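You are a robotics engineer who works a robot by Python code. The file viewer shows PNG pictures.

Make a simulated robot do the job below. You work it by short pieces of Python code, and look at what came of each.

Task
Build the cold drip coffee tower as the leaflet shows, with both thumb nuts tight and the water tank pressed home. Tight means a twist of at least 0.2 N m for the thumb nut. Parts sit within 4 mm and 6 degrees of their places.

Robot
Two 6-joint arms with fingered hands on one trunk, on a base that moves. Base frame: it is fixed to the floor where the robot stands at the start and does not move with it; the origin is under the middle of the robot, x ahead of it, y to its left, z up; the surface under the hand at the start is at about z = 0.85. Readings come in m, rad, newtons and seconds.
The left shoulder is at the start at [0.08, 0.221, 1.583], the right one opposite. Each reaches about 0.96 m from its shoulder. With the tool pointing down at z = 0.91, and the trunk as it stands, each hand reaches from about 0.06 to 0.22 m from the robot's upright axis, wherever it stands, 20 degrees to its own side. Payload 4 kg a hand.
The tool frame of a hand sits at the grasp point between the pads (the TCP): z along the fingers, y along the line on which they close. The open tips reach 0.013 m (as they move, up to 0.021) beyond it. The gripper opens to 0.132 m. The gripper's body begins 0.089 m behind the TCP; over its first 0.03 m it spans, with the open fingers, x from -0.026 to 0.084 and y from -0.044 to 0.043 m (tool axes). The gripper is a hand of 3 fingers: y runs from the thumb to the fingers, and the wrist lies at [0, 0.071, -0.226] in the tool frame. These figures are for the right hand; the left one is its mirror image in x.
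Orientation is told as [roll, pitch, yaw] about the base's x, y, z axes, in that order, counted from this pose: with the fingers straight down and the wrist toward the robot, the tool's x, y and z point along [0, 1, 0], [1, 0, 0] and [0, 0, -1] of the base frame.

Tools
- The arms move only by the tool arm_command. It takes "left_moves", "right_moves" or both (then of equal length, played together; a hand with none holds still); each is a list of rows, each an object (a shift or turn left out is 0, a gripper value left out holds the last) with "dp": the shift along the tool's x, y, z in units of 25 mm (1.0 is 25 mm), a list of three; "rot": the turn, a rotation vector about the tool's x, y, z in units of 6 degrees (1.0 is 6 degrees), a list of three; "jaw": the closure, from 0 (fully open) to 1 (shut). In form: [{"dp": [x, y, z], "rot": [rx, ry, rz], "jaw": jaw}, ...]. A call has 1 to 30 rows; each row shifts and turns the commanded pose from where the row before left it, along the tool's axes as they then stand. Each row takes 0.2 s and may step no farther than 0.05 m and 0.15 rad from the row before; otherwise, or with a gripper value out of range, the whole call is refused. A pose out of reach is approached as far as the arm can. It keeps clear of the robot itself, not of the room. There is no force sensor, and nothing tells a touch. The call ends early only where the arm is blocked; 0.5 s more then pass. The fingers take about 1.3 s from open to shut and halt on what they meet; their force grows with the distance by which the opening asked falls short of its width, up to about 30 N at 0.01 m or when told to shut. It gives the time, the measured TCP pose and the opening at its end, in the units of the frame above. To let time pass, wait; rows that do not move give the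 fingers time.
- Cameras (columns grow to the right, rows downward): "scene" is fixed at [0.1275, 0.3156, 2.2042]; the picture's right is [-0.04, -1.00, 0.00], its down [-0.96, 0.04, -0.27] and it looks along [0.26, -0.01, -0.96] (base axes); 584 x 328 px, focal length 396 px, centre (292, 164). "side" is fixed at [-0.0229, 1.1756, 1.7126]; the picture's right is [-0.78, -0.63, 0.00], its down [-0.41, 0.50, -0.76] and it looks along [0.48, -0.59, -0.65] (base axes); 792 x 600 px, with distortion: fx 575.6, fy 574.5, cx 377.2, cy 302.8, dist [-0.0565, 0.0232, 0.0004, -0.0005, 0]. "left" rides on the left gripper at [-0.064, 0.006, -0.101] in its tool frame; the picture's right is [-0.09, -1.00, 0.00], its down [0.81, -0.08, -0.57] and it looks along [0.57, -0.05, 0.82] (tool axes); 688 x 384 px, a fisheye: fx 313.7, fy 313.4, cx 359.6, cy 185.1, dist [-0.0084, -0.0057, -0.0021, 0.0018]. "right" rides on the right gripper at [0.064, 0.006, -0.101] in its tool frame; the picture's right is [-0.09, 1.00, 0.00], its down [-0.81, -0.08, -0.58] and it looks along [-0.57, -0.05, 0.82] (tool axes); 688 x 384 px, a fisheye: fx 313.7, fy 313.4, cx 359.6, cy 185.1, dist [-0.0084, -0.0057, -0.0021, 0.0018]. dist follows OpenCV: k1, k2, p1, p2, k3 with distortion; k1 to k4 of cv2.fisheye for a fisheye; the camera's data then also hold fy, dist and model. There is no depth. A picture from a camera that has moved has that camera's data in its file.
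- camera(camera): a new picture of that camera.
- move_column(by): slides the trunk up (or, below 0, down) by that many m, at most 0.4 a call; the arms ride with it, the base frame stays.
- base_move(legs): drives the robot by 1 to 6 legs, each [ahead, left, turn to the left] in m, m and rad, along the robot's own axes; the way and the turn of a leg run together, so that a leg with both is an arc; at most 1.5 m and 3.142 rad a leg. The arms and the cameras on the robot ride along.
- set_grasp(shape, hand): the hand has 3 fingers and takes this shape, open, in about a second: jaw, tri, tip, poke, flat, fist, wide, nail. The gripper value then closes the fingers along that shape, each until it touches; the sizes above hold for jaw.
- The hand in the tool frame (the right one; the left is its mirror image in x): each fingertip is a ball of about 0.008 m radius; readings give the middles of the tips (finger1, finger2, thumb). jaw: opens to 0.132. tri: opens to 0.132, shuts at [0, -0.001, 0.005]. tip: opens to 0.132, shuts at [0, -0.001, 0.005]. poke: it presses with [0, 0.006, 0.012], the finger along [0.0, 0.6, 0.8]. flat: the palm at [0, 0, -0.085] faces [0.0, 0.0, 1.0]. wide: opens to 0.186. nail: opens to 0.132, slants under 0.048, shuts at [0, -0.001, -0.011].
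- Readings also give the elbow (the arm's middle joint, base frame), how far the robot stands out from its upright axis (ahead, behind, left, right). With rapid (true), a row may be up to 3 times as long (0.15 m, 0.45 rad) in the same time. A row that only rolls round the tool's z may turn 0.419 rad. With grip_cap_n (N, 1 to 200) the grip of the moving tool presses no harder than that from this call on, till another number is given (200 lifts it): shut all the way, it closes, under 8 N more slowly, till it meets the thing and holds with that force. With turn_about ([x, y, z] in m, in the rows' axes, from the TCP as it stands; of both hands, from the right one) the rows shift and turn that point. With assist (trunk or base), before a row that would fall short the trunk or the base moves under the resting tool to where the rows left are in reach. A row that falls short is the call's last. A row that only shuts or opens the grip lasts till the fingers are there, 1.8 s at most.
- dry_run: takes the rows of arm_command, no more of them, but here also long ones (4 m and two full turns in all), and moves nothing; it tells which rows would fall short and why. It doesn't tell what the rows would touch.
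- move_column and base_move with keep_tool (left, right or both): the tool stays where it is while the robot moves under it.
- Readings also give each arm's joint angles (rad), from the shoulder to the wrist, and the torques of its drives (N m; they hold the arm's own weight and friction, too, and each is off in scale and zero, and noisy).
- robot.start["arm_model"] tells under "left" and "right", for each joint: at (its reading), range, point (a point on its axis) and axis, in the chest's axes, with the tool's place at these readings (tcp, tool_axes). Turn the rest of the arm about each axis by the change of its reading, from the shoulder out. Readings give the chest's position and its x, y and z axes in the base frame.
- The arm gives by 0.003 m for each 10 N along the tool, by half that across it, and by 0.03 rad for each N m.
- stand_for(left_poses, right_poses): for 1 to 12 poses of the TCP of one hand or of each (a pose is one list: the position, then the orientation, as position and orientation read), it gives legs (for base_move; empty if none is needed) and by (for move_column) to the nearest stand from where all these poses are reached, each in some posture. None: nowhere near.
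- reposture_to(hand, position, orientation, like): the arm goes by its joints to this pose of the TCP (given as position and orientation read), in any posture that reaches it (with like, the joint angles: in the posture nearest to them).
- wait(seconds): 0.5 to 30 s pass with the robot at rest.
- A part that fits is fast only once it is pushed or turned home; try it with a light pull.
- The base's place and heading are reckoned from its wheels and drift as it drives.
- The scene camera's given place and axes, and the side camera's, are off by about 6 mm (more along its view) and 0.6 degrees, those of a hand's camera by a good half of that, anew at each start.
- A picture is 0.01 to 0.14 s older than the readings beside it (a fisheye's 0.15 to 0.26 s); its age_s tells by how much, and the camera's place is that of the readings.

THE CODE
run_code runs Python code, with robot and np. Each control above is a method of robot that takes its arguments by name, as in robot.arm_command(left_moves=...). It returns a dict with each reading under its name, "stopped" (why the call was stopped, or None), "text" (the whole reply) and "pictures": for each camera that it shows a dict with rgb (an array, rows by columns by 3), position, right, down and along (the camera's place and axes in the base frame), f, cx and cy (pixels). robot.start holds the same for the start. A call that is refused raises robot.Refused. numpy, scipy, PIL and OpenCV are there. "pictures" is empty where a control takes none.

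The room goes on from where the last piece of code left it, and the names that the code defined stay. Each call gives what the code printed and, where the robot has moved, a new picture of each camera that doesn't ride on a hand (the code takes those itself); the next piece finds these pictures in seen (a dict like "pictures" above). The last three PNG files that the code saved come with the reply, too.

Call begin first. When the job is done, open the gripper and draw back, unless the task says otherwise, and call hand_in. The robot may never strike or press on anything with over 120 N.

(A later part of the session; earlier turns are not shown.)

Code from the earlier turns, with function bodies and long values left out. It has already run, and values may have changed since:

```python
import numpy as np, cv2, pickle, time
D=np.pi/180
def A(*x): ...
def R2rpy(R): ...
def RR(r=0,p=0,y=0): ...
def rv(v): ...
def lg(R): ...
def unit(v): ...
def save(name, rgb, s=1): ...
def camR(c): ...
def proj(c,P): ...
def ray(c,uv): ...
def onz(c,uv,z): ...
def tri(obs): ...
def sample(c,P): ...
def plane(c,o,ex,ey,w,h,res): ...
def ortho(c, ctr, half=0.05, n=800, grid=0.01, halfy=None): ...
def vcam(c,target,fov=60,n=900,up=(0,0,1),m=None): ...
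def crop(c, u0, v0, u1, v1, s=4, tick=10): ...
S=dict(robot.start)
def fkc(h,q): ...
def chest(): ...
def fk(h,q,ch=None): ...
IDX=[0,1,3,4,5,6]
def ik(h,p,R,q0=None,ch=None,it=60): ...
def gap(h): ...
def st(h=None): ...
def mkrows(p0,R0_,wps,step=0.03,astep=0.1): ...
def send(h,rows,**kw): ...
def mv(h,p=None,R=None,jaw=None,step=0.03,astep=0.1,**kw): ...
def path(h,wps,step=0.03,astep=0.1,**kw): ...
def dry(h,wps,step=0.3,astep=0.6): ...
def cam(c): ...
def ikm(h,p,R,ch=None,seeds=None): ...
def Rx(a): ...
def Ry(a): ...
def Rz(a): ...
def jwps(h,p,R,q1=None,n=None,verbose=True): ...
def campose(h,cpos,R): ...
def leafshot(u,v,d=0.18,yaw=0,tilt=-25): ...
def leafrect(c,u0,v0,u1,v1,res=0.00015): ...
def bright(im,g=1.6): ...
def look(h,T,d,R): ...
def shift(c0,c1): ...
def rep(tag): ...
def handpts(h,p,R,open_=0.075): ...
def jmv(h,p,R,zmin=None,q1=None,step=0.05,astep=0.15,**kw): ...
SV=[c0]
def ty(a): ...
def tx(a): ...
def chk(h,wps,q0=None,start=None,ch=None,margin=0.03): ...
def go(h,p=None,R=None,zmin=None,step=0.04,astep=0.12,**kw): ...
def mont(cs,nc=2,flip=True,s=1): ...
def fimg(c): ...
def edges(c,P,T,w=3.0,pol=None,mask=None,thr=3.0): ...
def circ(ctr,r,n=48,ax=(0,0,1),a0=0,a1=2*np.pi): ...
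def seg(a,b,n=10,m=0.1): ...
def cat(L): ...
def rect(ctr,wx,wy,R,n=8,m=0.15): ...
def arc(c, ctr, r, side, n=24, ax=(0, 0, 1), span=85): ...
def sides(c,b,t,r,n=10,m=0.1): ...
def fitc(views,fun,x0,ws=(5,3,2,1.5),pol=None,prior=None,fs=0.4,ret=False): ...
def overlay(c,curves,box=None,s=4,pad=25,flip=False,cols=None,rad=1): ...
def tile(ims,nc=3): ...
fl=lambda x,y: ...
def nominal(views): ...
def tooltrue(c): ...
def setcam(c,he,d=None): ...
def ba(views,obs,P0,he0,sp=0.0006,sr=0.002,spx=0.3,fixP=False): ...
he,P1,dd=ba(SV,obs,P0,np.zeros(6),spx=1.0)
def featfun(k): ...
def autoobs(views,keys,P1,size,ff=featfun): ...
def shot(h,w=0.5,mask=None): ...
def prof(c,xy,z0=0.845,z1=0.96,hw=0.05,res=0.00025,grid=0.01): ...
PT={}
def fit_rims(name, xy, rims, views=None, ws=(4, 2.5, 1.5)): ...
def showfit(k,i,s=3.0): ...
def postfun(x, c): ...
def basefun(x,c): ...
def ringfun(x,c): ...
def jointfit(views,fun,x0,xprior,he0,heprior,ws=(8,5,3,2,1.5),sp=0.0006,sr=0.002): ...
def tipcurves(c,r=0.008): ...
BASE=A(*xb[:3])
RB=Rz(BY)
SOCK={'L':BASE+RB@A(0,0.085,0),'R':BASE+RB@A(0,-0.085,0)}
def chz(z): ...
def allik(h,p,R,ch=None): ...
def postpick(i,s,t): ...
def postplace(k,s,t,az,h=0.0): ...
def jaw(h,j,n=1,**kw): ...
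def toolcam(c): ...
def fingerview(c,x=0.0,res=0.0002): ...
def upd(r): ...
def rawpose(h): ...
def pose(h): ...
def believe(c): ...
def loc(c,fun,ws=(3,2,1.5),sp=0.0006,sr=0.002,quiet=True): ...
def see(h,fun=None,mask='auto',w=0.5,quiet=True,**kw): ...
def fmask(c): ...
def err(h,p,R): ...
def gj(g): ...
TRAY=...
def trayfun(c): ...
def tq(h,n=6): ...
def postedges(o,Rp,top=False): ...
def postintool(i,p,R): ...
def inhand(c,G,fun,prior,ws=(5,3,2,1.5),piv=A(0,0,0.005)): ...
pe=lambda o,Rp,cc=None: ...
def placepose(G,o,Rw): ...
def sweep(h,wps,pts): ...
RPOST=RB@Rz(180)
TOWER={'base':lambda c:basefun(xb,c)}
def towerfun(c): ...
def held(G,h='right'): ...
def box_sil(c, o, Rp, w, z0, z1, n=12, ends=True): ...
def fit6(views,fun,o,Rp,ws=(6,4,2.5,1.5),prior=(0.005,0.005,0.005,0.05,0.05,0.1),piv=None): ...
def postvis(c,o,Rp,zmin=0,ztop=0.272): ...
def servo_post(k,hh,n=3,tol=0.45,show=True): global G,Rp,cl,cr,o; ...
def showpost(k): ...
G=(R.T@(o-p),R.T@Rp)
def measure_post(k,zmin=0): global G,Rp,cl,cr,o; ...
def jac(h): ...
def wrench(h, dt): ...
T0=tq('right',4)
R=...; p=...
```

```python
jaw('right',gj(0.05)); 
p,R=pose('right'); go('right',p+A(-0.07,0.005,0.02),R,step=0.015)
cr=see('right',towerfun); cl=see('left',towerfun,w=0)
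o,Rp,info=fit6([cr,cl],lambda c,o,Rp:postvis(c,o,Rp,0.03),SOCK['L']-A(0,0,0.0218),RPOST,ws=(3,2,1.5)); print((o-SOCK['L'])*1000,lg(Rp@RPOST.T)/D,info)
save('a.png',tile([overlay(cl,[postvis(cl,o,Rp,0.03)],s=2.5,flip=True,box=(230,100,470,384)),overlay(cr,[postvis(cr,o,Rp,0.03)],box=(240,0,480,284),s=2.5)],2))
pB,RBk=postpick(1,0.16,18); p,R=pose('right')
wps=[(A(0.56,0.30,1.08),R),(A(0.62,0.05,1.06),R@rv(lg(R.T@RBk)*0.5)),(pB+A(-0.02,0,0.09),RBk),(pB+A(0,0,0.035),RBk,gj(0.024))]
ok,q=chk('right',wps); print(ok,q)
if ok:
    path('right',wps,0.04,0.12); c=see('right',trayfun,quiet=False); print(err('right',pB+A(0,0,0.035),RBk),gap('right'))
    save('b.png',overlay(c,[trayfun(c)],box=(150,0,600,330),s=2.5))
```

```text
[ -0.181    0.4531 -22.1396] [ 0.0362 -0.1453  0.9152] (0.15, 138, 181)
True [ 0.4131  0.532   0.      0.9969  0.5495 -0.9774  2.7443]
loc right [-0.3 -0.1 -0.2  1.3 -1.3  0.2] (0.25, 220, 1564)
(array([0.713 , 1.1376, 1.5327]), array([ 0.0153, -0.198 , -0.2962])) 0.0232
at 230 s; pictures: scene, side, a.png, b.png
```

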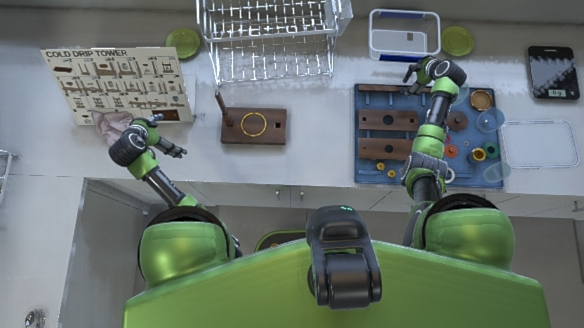

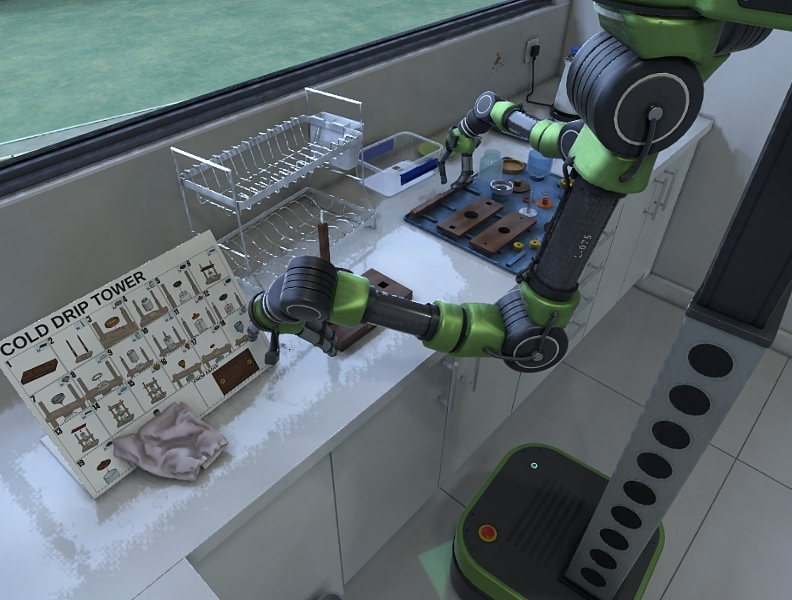

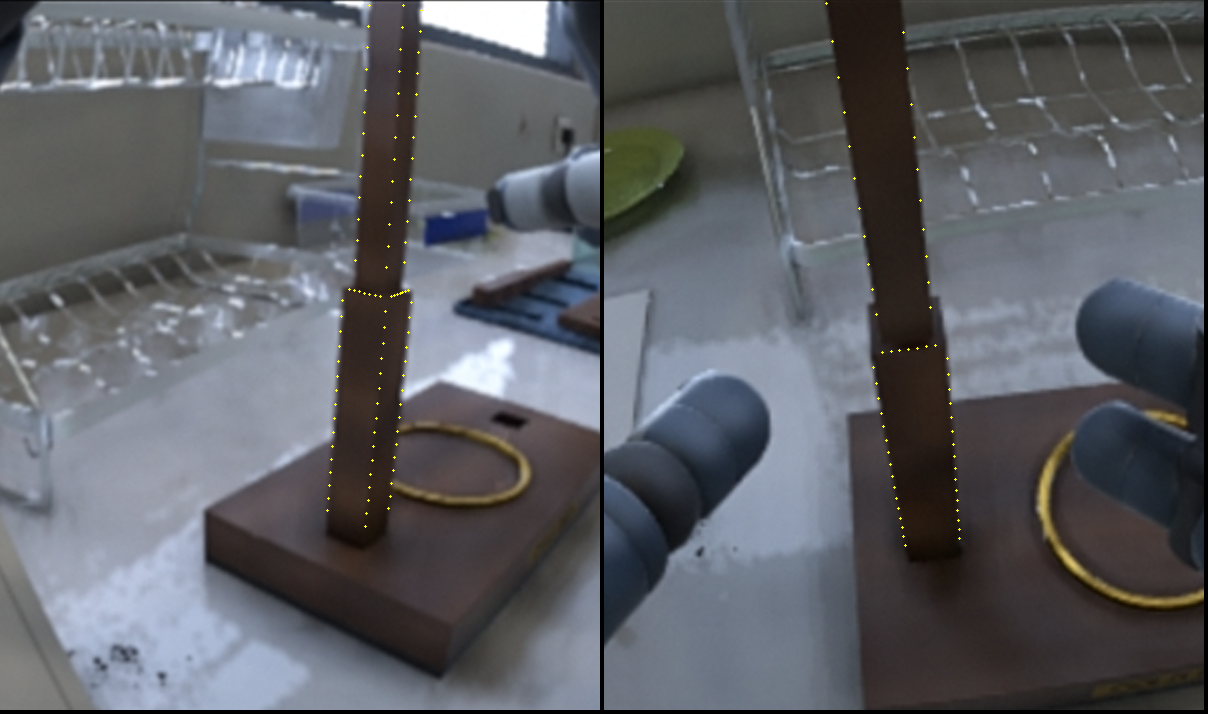

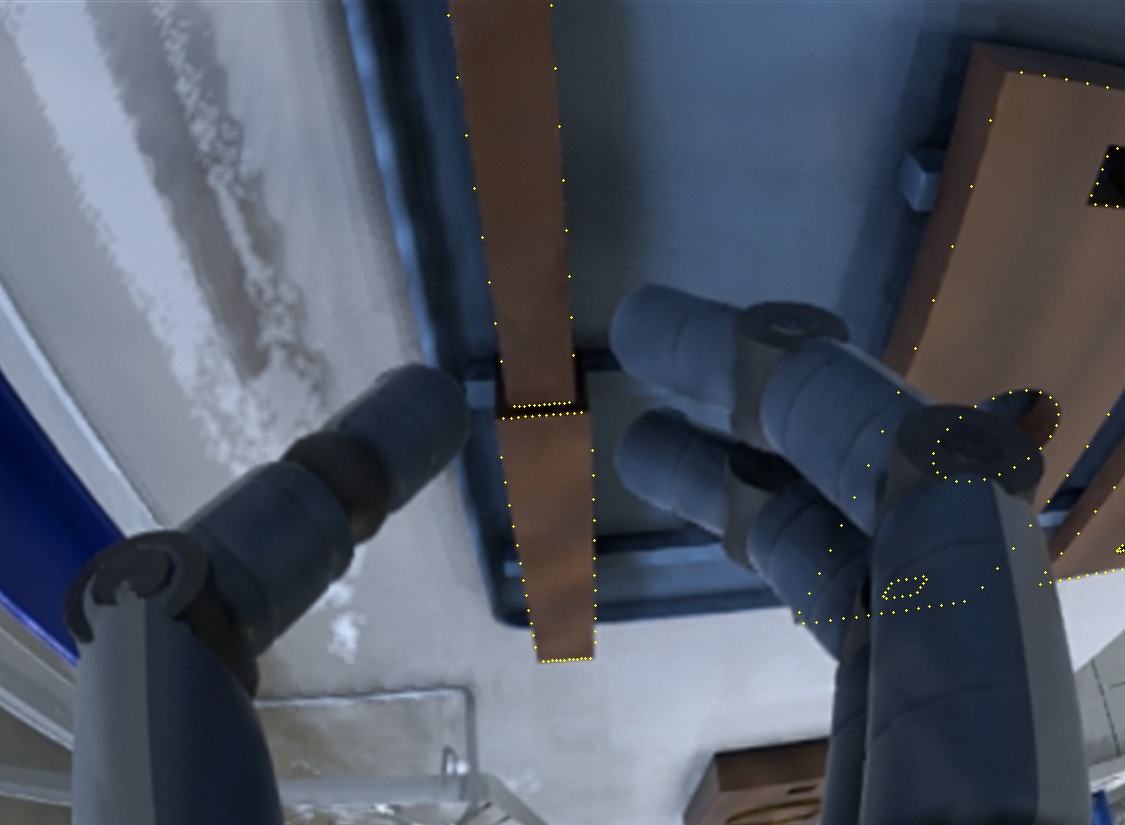

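```python
go('right',pB+A(0,0,0.0005),RBk,step=0.008)
c=see('right',trayfun,quiet=False); print(err('right',pB,RBk))
jaw('right',1.0); upd(robot.wait(seconds=0.5)); print(gap('right'),S['right_fingertips'])
G0=postintool(1,*c['Tb']); G=G0; del TRAY['postB']
p,R=pose('right'); go('right',p+A(0,0,0.085),R,step=0.012); print(gap('right'))
go('left',A(0.50,0.70,1.0),None); go('left',A(0.50,0.53,0.97),RR(0,0,-150)@ty(25)); st('left')
pR,RRr=placepose(G,SOCK['R']+A(0,0,0.02),RPOST); p,R=pose('right')
wps=[(A(0.66,-0.08,1.01),R@rv(lg(R.T@RRr)*0.1)),(A(0.62,0.05,1.08),R@rv(lg(R.T@RRr)*0.5)),(A(0.62,0.27,1.10),RRr),(pR+A(0,0,0.02),RRr),(pR,RRr)]
ok,q=chk('right',wps); print(ok,q)
if ok and gap('right')>0.007:
    path('right',wps,0.025,0.08); st('right')
    TOWER['base']=lambda c:cat([rect(SOCK['R'],0.0202,0.0202,RB,n=6),rect(BASE,0.1292,0.2295,RB,n=24,m=0.04)])
    TOWER['postL']=lambda c:postvis(c,SOCK['L']-A(0,0,0.022),RPOST,0.03)
    e,a=measure_post('R'); showpost('R')
    save('b.png',tile([overlay(cl,[towerfun(cl)],s=1.3,box=(0,0,688,384),flip=True),overlay(cr,[towerfun(cr)],s=1.3,box=(0,0,688,384))],1))
```

```text
loc right [-0.  -0.1 -0.5  1.8 -1.  -0.1] (0.27, 203, 1564)
(array([-0.2052, -0.4916, -1.8789]), array([0.0673, 0.2204, 0.1428]))
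0.0105 [[0.0123, 0.0138, 0.0049], [-0.0121, 0.0125, 0.0048], [0.0002, -0.0114, 0.0031]]
0.0106
Traceback (most recent call last):
  File "code44", line 7, in <module>
    go('left',A(0.50,0.70,1.0),None); go('left',A(0.50,0.53,0.97),RR(0,0,-150)@ty(25)); st('left')
                                      ~~^^^^^^^^^^^^^^^^^^^^^^^^^^^^^^^^^^^^^^^^^^^^^^
  File "code16", line 21, in go
    if zmin is None: raise Exception('no straight path %s'%q)
                     ^^^^^^^^^^^^^^^^^^^^^^^^^^^^^^^^^^^^^^^^
Exception: no straight path [ 0.3455 -0.3261  0.      2.1842 -2.8623  1.0894  0.3114]
at 238 s; pictures: scene, side
```

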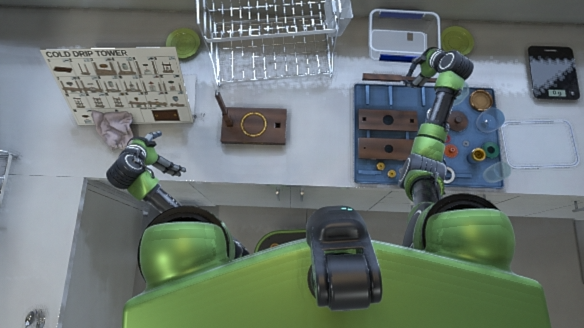

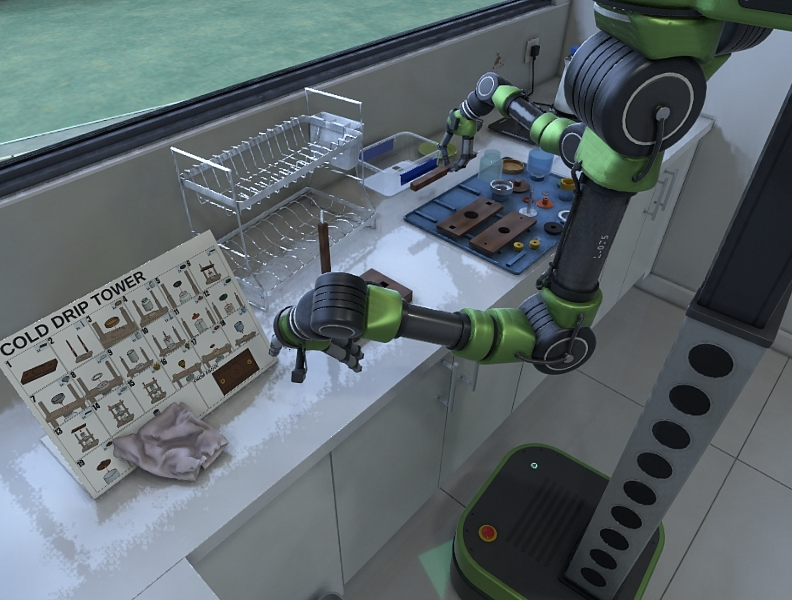

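```python
for pl,Rl in [(A(0.52,0.55,0.965),RR(0,0,-160)@ty(25)),(A(0.52,0.55,0.965),RR(0,0,-168)@ty(25)),(A(0.52,0.57,0.965),RR(0,0,-175)@ty(25))]:
    ok,q=chk('left',[(pl,Rl)]); print(ok,q,handpts('left',pl,Rl)[:3])
    if ok: go('left',pl,Rl); break
st('left')
pR,RRr=placepose(G,SOCK['R']+A(0,0,0.02),RPOST); p,R=pose('right')
wps=[(A(0.66,-0.08,1.01),R@rv(lg(R.T@RRr)*0.1)),(A(0.62,0.05,1.08),R@rv(lg(R.T@RRr)*0.5)),(A(0.62,0.27,1.10),RRr),(pR+A(0,0,0.02),RRr),(pR,RRr)]
ok,q=chk('right',wps); print(ok,q)
if ok and gap('right')>0.007:
    path('right',wps,0.025,0.08); st('right')
    TOWER['base']=lambda c:cat([rect(SOCK['R'],0.0202,0.0202,RB,n=6),rect(BASE,0.1292,0.2295,RB,n=24,m=0.04)])
    TOWER['postL']=lambda c:postvis(c,SOCK['L']-A(0,0,0.022),RPOST,0.03)
    e,a=measure_post('R'); showpost('R')
    save('b.png',tile([overlay(cl,[towerfun(cl)],s=1.3,box=(0,0,688,384),flip=True),overlay(cr,[towerfun(cr)],s=1.3,box=(0,0,688,384))],1))
```

```text
True [ 0.4319 -0.2114  0.      2.0753 -2.7206  1.176   0.0523] [[0.454  0.5121 0.9655]
 [0.4465 0.5326 0.9554]
 [0.5912 0.5737 0.9605]]
left p [0.5195 0.5499 0.9655] rpy [  25.3    0.1 -159.8] gap 0.1321 q [0.438, -0.225, 0.0, 2.093, -2.714, 1.176, 0.051] t 240.0 stopped None
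True [-0.7941 -0.0795  0.      1.8362 -0.3244 -0.4473  2.1069]
right p [0.6185 0.3573 1.0599] rpy [ 72.1   0.1 -93.9] gap 0.01 q [-0.799, -0.086, 0.0, 1.843, -0.339, -0.445, 2.121] t 248.2 stopped None
post [-1.7359  1.0836 19.9477] [-0.1762 -0.044   0.4977] (0.2, 118, 202) expected [ 1.7029  0.7326 19.3868] [0.14, 9.76, -0.88, 8.23, -0.09, 0.77, -0.37]
at 249 s; pictures: scene, side, a.png, b.png
```

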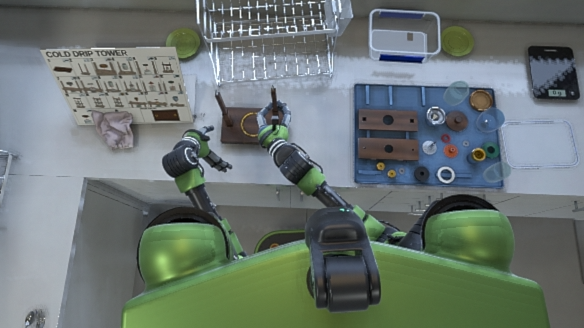

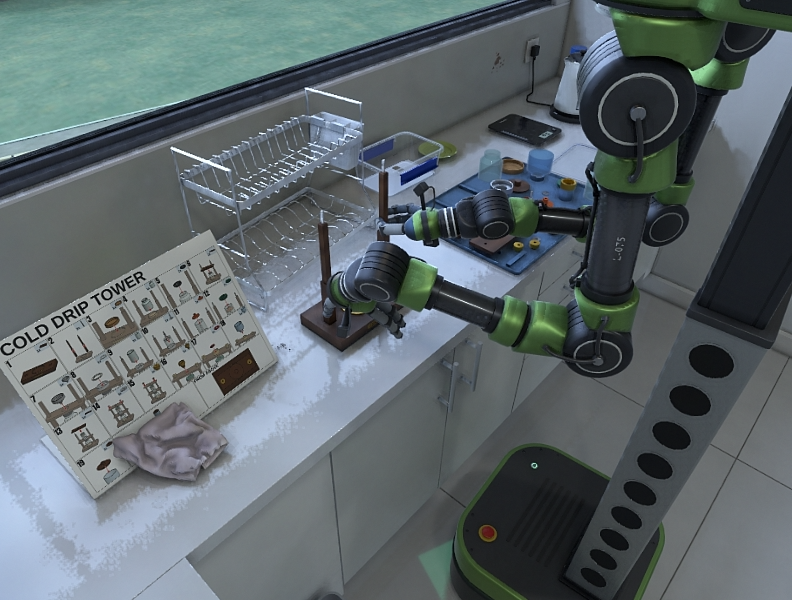

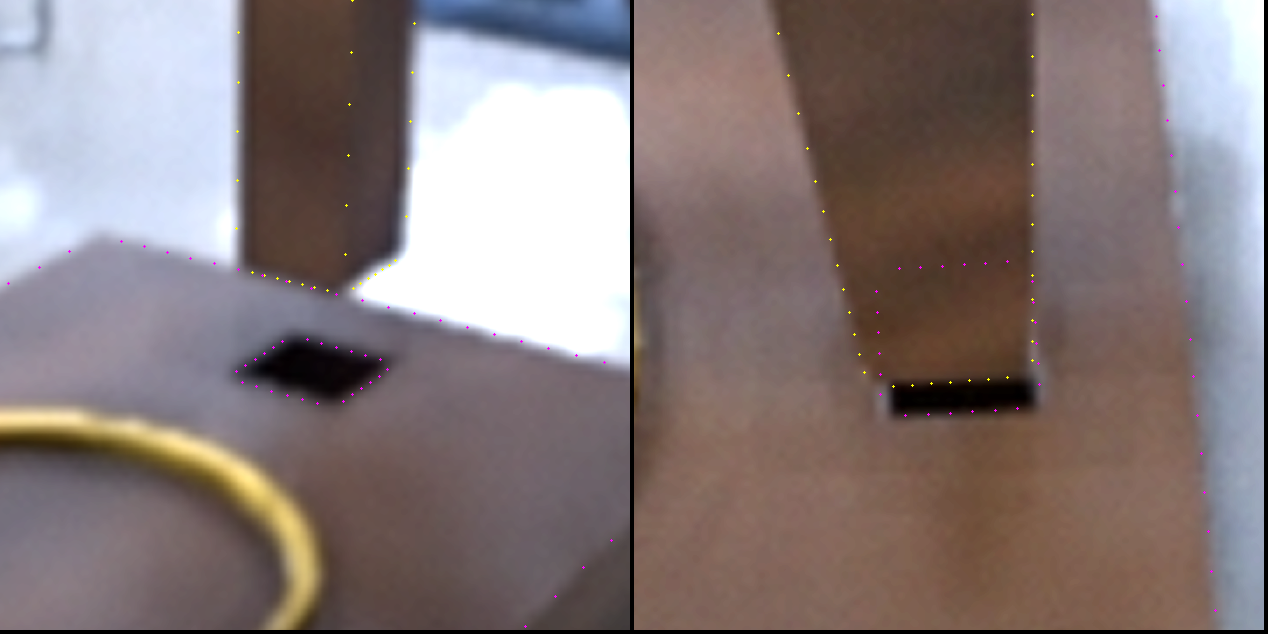

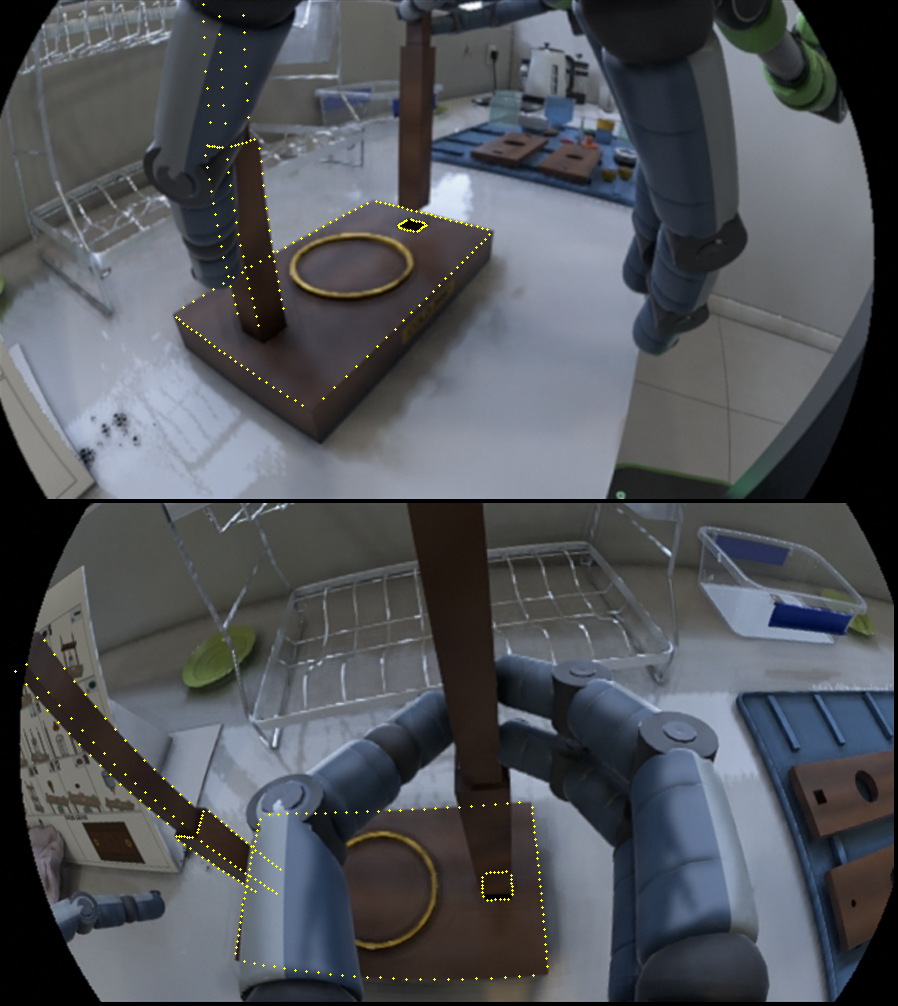

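```python
p,R=pose('right'); G=(R.T@(o-p),R.T@Rp)
servo_post('R',0.004,n=4,tol=0.8)
e=(o-SOCK['R'])*1000; a=lg(Rp@RPOST.T)/D
if np.hypot(*e[:2])<1.4 and abs(a[2])<3:
    T0=tq('right',4)
    p,R=pose('right'); go('right',p+A(-e[0]/2000,-e[1]/2000,-e[2]/1000-0.005),R,step=0.0015)
    for i in range(5):
        e,a=measure_post('R',0.03); w=wrench('right',tq('right',2)-T0); print('  wrench',w)
        if w[2]<-7: break
        p,R=pose('right'); go('right',p+A(0,0,-0.0075),R,step=0.002)
showpost('R')
```

```text
[ 0.1578 -0.3595  4.4648] [-0.2158 -0.0427  0.6435] (0.22, 117, 202) (0.19, 114, 230) (0.18, 116, 230)
post [-0.3756  0.4263 -4.7514] [ 0.364  -0.3303  1.3148] (0.25, 95, 181) expected [-0.7828 -0.8538 -5.7263] [0.1, 9.36, -1.68, 8.38, -0.28, 0.74, -0.23]
  wrench [ 0.0418  0.1975 -0.4188 -0.0495 -0.0249  0.0211]
post [ -0.9338   0.5906 -13.1619] [0.2757 0.0627 2.8779] (0.23, 90, 181) expected [ -0.5448  -0.6232 -13.2245] [-0.44, 10.24, -1.0, 8.31, -0.32, 0.81, -0.23]
  wrench [-0.925  -0.3265 -0.2193 -0.061  -0.0829 -0.0203]
post [ -0.2401   0.6566 -19.4129] [ 0.5272 -0.2158  1.8287] (0.25, 102, 181) expected [ -0.3735  -1.1205 -20.4716] [0.15, 9.33, -0.92, 8.15, -0.22, 0.66, -0.33]
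  wrench [ 0.7377 -0.7467 -1.2003  0.0953 -0.1734  0.0725]
post [ -0.1842   0.4442 -21.3471] [-0.0024 -0.1277  1.7215] (0.21, 111, 181) expected [  1.0323   0.2707 -22.4486] [-0.06, 2.19, -1.69, 2.82, 1.29, -0.74, 1.15]
  wrench [ -3.5098  -0.3059 -11.7171   0.5924  -0.6778  -0.2984]
at 264 s; pictures: scene, side, a.png
```

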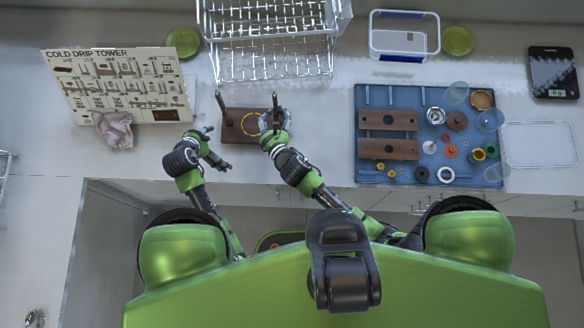

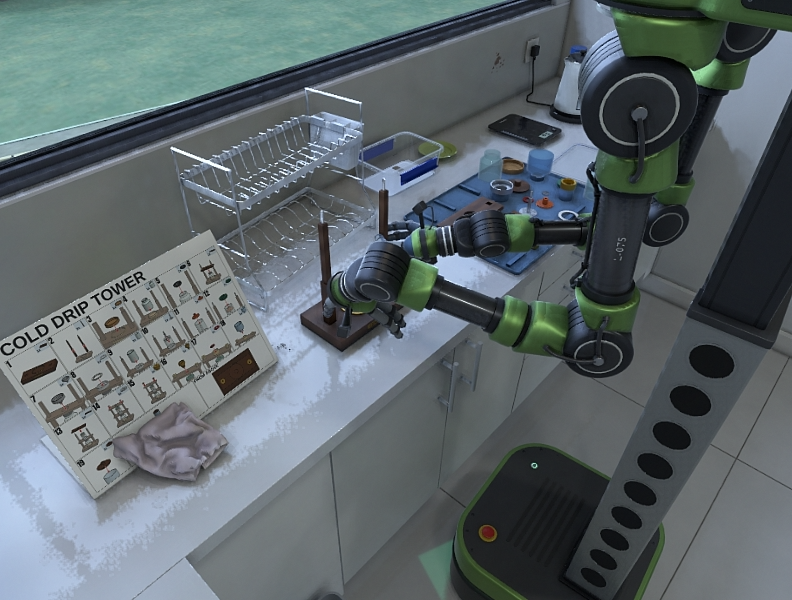

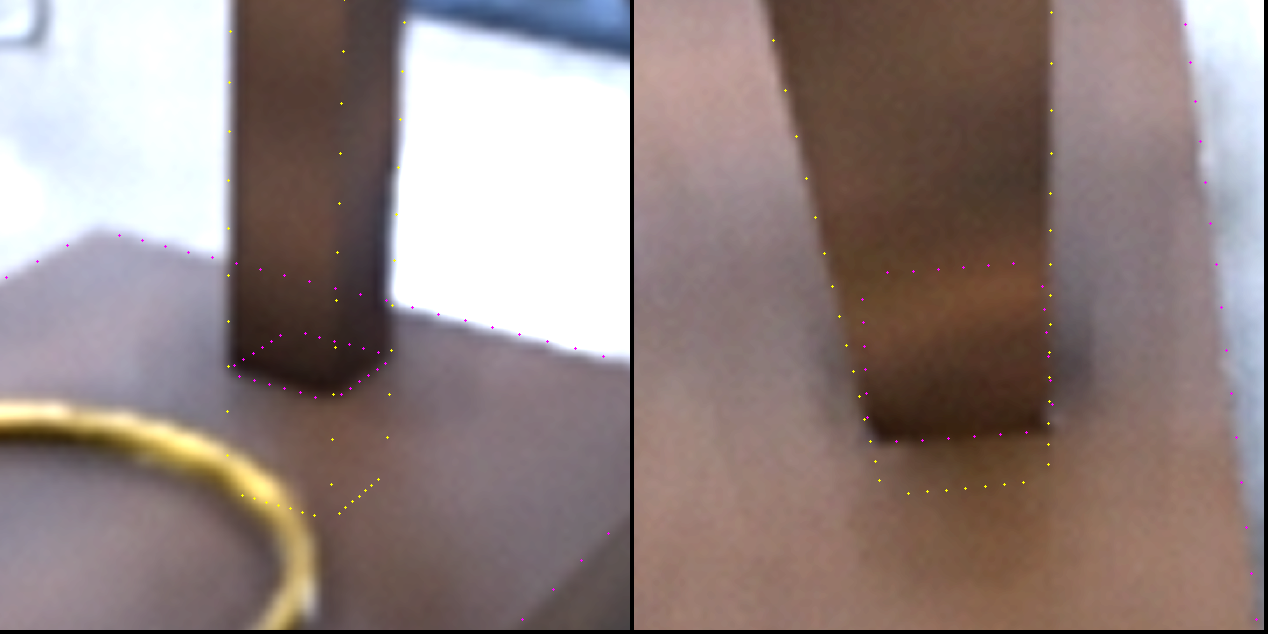

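```python
def rel(h,d,step=0.003,**kw):
    p,R=pose(h); return send(h,mkrows(p,R,[(p+np.asarray(d),None)],step),**kw)
rel('right',A(0,0,-0.003),0.0015); e,a=measure_post('R',0.03)
rel('right',A(0,0,0.009))
jaw('right',gj(0.05)); 
p,R=pose('right'); go('right',p+A(-0.07,0.005,0.02),R,step=0.015)
cr=see('right',towerfun); cl=see('left',towerfun,w=0)
o,Rp,info=fit6([cr,cl],lambda c,o,Rp:postvis(c,o,Rp,0.03),SOCK['R']-A(0,0,0.0218),RPOST,ws=(3,2,1.5)); print((o-SOCK['R'])*1000,lg(Rp@RPOST.T)/D,info)
TOWER['base']=lambda c:rect(BASE,0.1292,0.2295,RB,n=24,m=0.04)
TOWER['postR']=lambda c:postvis(c,SOCK['R']-A(0,0,0.022),RPOST,0.03)
save('a.png',tile([prof(cl,BASE,0.86,0.91,hw=0.055,res=0.00012,grid=0.005),ortho(cr,BASE+A(0,0,0.005),0.055,n=600)],1))
go('right',A(0.55,0.22,1.05),None)
pt,Rt=A(0.58,0.20,0.93),RR(0,0,150)
q1,e=ik('right',pt,Rt,[0,0.2,0,1.7,-0.5,-1.4,-2.4]); print(q1,e)
W=jwps('right',pt+A(0,0,0.08),Rt,q1=ik('right',pt+A(0,0,0.08),Rt,q1)[0])
sw=sweep('right',W,[[0.012,0.04,0.005],[0,-0.04,0.005],[0.084,0,-0.1],[-0.03,0,-0.1],[0,0.071,-0.226]]); print(sw.min(0),sw.max(0))
```

```text
post [ -0.4942   0.5865 -20.9813] [ 0.008  -0.1808  3.0316] (0.24, 113, 181) expected [  1.8728   0.5407 -23.0443] [-0.42, -0.6, -1.57, 1.05, 1.83, -1.26, 1.51]
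[ -0.8039   0.8895 -21.7154] [ 0.0746 -0.0204  4.6608] (0.19, 122, 181)
[-0.4634  0.0836  0.      1.7283 -0.5739 -1.4128 -2.1772] 2.5983521852407077e-05
right q1 [-0.4631  0.1355  0.      1.9041 -0.5662 -1.6046 -2.3004] min [0.5551 0.2    1.0014] max [0.6176 0.3311 1.108 ] n 44
[[0.5394 0.1807 0.9947]
 [0.5595 0.18   0.9941]
 [0.4805 0.1273 1.0265]
 [0.4479 0.2214 1.0515]
 [0.3314 0.1667 1.1189]] [[0.6067 0.3632 1.15  ]
 [0.6358 0.3144 1.0713]
 [0.538  0.3336 1.163 ]
 [0.5958 0.2534 1.11  ]
 [0.5185 0.2355 1.236 ]]
at 271 s; pictures: scene, side, a.png
```

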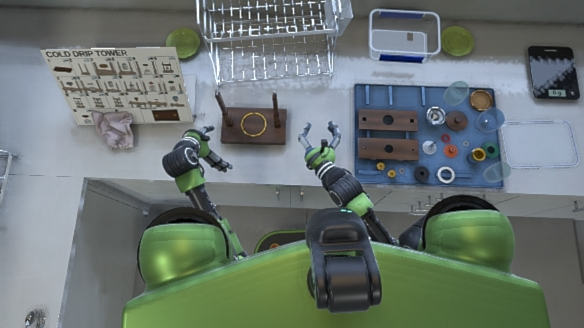

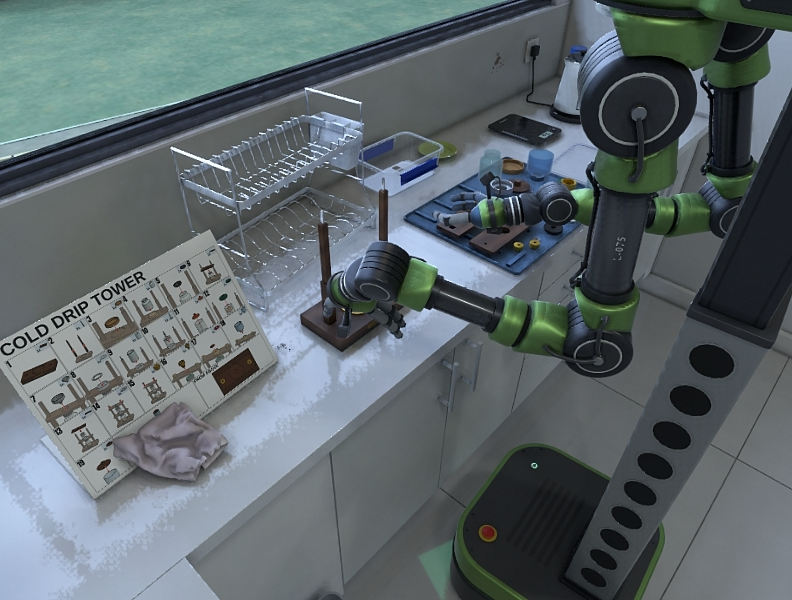

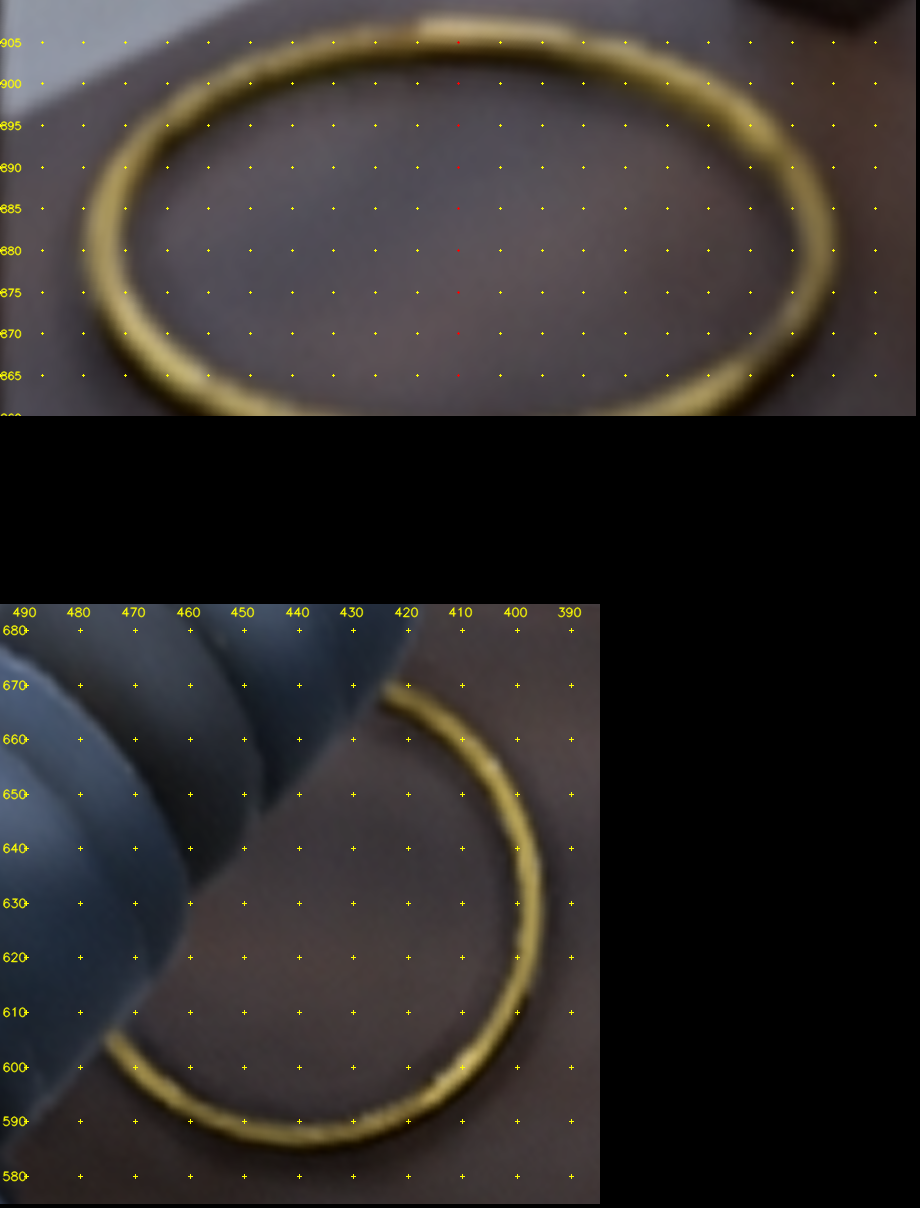

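```python
HP=[[0.012,0.05,0.005],[0,-0.05,0.005],[0.084,0,-0.1],[-0.03,0,-0.1],[0,0.071,-0.226]]
go('right',A(0.56,0.03,1.07),None)
pt,Rt=A(0.58,0.02,1.02),RR(0,0,140)
q1,e=ik('right',pt,Rt,[0,0.2,0,1.7,-0.5,-1.4,-2.4]); print(q1,e)
W=jwps('right',pt,Rt,q1=q1)
sw=sweep('right',W,HP); print(sw.min((0,1)),sw.max((0,1)))
assert sw[...,1].max()<0.25 and sw[...,2].min()>0.97
path('right',W,0.05,0.15); st('right')
go('right',A(0.54,0.24,0.89),RR(0,0,150),jaw=gj(0.09)); st('right')
cl=see('left',towerfun); cr=see('right',towerfun,w=0)
p,R=pose('right')
def toolview(c,p,R,e1,w=0.16,z0=-0.32,z1=0.03,res=0.0005):
    im=plane(c,p+R@(A(0,0,z0)-w*e1),R@e1,R[:,2],2*w,z1-z0,res).copy()
    for y in np.arange(-w,w,0.02):
        u=int((y+w)/res); cv2.putText(im,'%.0f'%(y*1000),(u-10,10),0,0.33,(255,255,0),1)
        for z in np.arange(z0,z1,0.02):
            v=int((z-z0)/res); cv2.drawMarker(im,(u,v),(255,255,0),cv2.MARKER_CROSS,4,1); cv2.putText(im,'%.0f'%(z*1000),(0,v+4),0,0.33,(255,255,0),1)
    return im
sd=cam('side'); print(R.T@(cl['position']-p),R.T@(sd['position']-p))
save('a.png',tile([toolview(cl,p,R,A(0,1,0)),toolview(sd,p,R,A(0,1,0))],2))
```

```text
["right hand out of reach, approached as far as the arm can: row 5 (row 5: the arm would meet the robot's body; short by 0.033 m and 0.0 rad)"]
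[-0.0402  0.055   0.      2.0304 -0.449  -1.5379 -2.5144] 8.67003119375822e-05
right q1 [-0.0402  0.055   0.      2.0304 -0.449  -1.5379 -2.5144] min [0.5652 0.02   1.0053] max [0.6102 0.15   1.0988] n 34
[ 0.3414 -0.0443  0.9886] [0.6216 0.186  1.246 ]
right p [0.5794 0.0208 1.019 ] rpy [  0.   -0.1 140. ] gap 0.0503 q [-0.042, 0.042, 0.0, 2.053, -0.447, -1.546, -2.515] t 281.0 stopped None
right p [0.5415 0.2412 0.8909] rpy [ -0.1  -0.2 149.8] gap 0.0881 q [-0.609, 0.033, 0.0, 1.679, -0.628, -1.41, -1.995] t 283.5 stopped None
[-0.3181  0.2568 -0.1369] [-0.5245  0.9613 -0.8156]
at 284 s; pictures: scene, side, a.png
```

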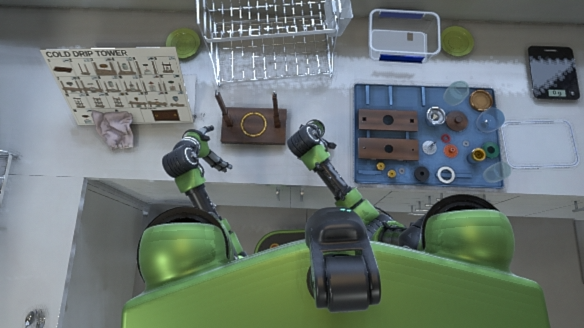

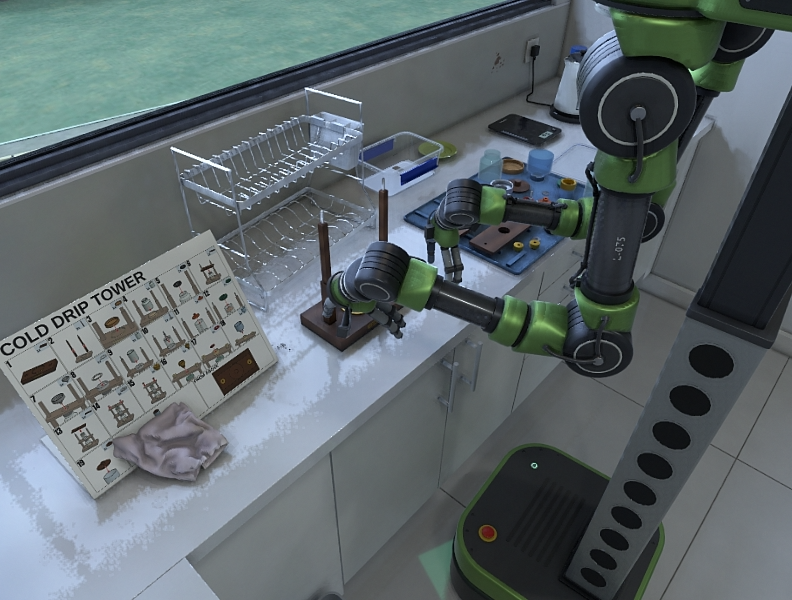

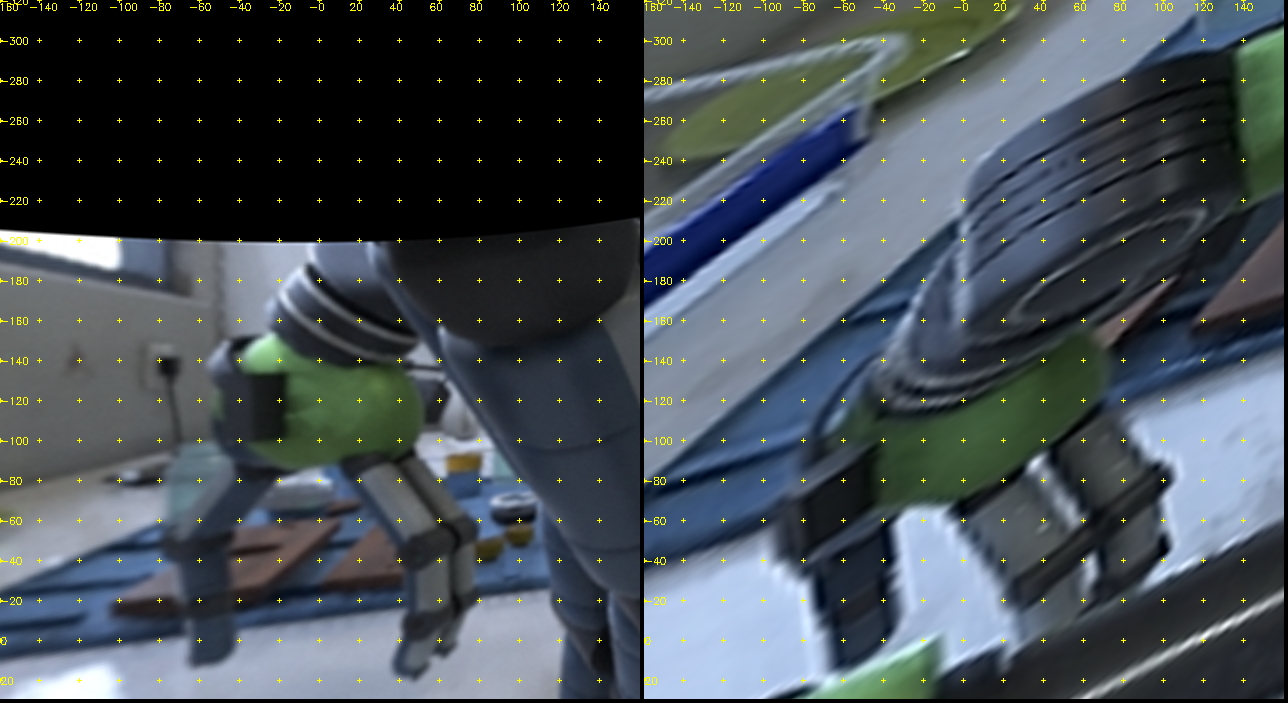

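```python
lib5=r'''
def handspheres(h,g):
    sx=1 if h=='right' else -1; o=g/2+0.008; f=np.clip((0.075-o)/0.054,0,1.3); L=[]
    for x,s in [(0.012,1),(-0.012,1),(0,-1)]:
        if s>0: ch=[A(x,o,0.005),A(x,o+0.004+0.012*f,-0.018+0.005*f),A(x,0.068-0.02*f,-0.045),A(x,0.034,-0.09)]
        else: ch=[A(x,-o,0.004),A(x,-(o+0.001+0.010*f),-0.016+0.003*f),A(x,-(0.068-0.019*f),-0.045),A(x,-0.03,-0.09)]
        for j,(a,b) in enumerate(zip(ch[:-1],ch[1:])):
            for u in np.linspace(0,1,4): L.append((*(a+(b-a)*u),0.0082+0.0014*(j+u),0))
    for y in (-0.018,0,0.018): L.append((0,y,-0.117,0.030,1))
    for y in (-0.012,0.018):
        for x in (0.05,0.069): L.append((sx*x,y,-0.106,0.018,2))
    L+= [(0,0.015,-0.155,0.038,3),(0,0.04,-0.19,0.038,3),(0,0.071,-0.226,0.058,4)]
    return np.array(L)
OBS={}
def sd_cyl(P,ob):
    x,y,r,z0,z1=ob; dr=np.hypot(P[:,0]-x,P[:,1]-y)-r; dz=np.maximum(z0-P[:,2],P[:,2]-z1)
    return np.where((dr<0)&(dz<0),np.maximum(dr,dz),np.hypot(np.maximum(dr,0),np.maximum(dz,0)))
def sd_box(P,ob):
    c,hw,R=ob; q=np.abs((P-c)@R)-hw
    return np.linalg.norm(np.maximum(q,0),axis=1)+np.minimum(q.max(1),0)
def clear(h,p,R,g,skip=(),q=None,ch=None,extra=None,n=3):
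    Sx=handspheres(h,g)
    if extra is not None: Sx=np.vstack([Sx,[(*e,6) for e in extra]])
    P=p+Sx[:,:3]@R.T; r=Sx[:,3]; tag=Sx[:,4]
    if q is not None:
        pts=fk(h,q,ch)[2]; s=np.linspace(0.15,1,8)[:,None]
        P=np.vstack([P,pts[5]+(pts[3]-pts[5])*s]); r=np.r_[r,[0.042]*6,0.055,0.065]; tag=np.r_[tag,[5]*8]
    out=[]
    for k,ob in OBS.items():
        if k in skip: continue
        d=(sd_cyl(P,ob) if len(ob)==5 else sd_box(P,ob))-r; i=d.argmin()
        out.append((round(float(d[i])*1000,1),k,['finger','body','cam','neck','wrist','forearm','load'][int(tag[i])]))
    return sorted(out)[:n]
def pathclear(h,wps,g,skip=(),extra=None,n=3):
    q=np.array(S[h+'_joint angles'],float); p,R=pose(h); best={}
    for w in wps:
        p1=p if w[0] is None else np.asarray(w[0],float); R1=R if w[1] is None else w[1]
        dr=lg(R.T@R1); m=max(1,int(np.linalg.norm(p1-p)/0.015)+1,int(np.linalg.norm(dr)/0.1)+1)
        for s in np.arange(1,m+1)/m:
            pp,Rr=p+(p1-p)*s,R@rv(dr*s); q,e=ik(h,pp,Rr,q,it=15)
            for d,k,t in clear(h,pp,Rr,g,skip,q,extra=extra,n=4):
                if k not in best or d<best[k][0]: best[k]=(d,k,t)
        p,R=p1,R1
    return sorted(best.values())[:n]
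'''
open('lib5.py','w').write(lib5); exec(lib5)
for k in 'LR':
    OBS['post'+k]=(*SOCK[k][:2],0.0095,0.99,1.131); OBS['postlow'+k]=(*SOCK[k][:2],0.0135,0.88,0.991); OBS['stud'+k]=(*SOCK[k][:2],0.003,1.13,1.157)
OBS['rack']=(A(0.96,0.33,1.0),A(0.165,0.27,0.17),Rz(-4.5))
for k,r,z in [('carafe',0.036,0.943),('tank',0.038,0.936),('cyl',0.0295,0.931),('funnel',0.033,0.899),('valve',0.022,0.907),('coaster',0.04,0.868),('lid',0.039,0.864),('green',0.0295,0.867),('black',0.026,0.867),('white',0.029,0.865),('nut1',0.013,0.872),('nut2',0.013,0.872)]:
    OBS[k]=(*PT[k],r,0.85,z)
OBS['filter']=(*PT['filter'],0.005,0.85,0.926); OBS['orange']=(*PT['orange'],0.0075,0.85,0.874); OBS['knob']=(*PT['lid'],0.01,0.85,0.879)
for k in ['ms','ts']: OBS[k]=(P1[k+'C']-A(0,0,0.007),A(0.038,0.105,0.007),Rz(-4.63))
SEED=[0,0.3,0,1.5,-0.5,-1.3,-2.3]
def survey(p,yaws,g,cz,skip=(),tilt=0):
    for y in yaws:
        R=RR(0,0,y)@ty(tilt); q,e=ik('right',p,R,SEED,chz(cz)); print(cz,y,np.round(q,2) if e<1e-3 else '--',clear('right',p,R,g,skip,q if e<1e-3 else None,chz(cz)))
survey(BASE+A(0,0,0.015),[125,135,145,155,165],0.09,1.48)
survey(A(*PT['coaster'],0.869),[100,110,120],0.09,1.40,['coaster'])
survey(A(*PT['coaster'],0.869),[110,120],0.09,1.34,['coaster'])
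print(gap('right'))
save('a.png',ortho(SV[5],A(0.68,-0.38,0.866),0.085,n=900,grid=0.02))
```

```text
1.48 125 [-0.79  0.95  0.    0.21 -0.7  -1.37 -1.16] [(-13.6, 'postL', 'wrist'), (-6.3, 'studL', 'wrist'), (17.6, 'postlowL', 'finger')]
1.48 135 [-0.8   0.78  0.    0.55 -0.71 -1.39 -1.4 ] [(-1.3, 'postL', 'wrist'), (5.7, 'studL', 'wrist'), (14.0, 'postlowR', 'cam')]
1.48 145 [-0.8   0.7   0.    0.69 -0.71 -1.33 -1.58] [(3.0, 'postlowR', 'cam'), (4.3, 'postR', 'cam'), (10.5, 'postL', 'wrist')]
1.48 155 [-0.79  0.64  0.    0.8  -0.69 -1.25 -1.75] [(-6.5, 'postR', 'cam'), (-5.2, 'postlowR', 'cam'), (21.8, 'postL', 'wrist')]
1.48 165 [-0.78  0.59  0.    0.88 -0.65 -1.17 -1.93] [(-12.5, 'postR', 'cam'), (-7.6, 'postlowR', 'cam'), (32.5, 'postL', 'wrist')]
1.4 100 [ 0.62  0.91  0.    0.46 -0.6  -0.92 -2.1 ] [(-4.9, 'carafe', 'finger'), (21.0, 'tank', 'cam'), (22.6, 'lid', 'finger')]
1.4 110 [ 0.63  0.84  0.    0.58 -0.48 -0.88 -2.35] [(2.1, 'carafe', 'finger'), (19.6, 'lid', 'finger'), (21.0, 'tank', 'cam')]
1.4 120 [ 0.65  0.81  0.    0.66 -0.34 -0.84 -2.59] [(11.1, 'carafe', 'finger'), (17.9, 'tank', 'finger'), (19.5, 'lid', 'finger')]
1.34 110 [ 0.63  0.8   0.    0.85 -0.42 -1.08 -2.46] [(2.1, 'carafe', 'finger'), (19.6, 'lid', 'finger'), (21.0, 'tank', 'cam')]
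1.34 120 [ 0.65  0.77  0.    0.9  -0.3  -1.03 -2.67] [(11.1, 'carafe', 'finger'), (17.9, 'tank', 'finger'), (19.5, 'lid', 'finger')]
0.0881
at 284 s; pictures: a.png
```

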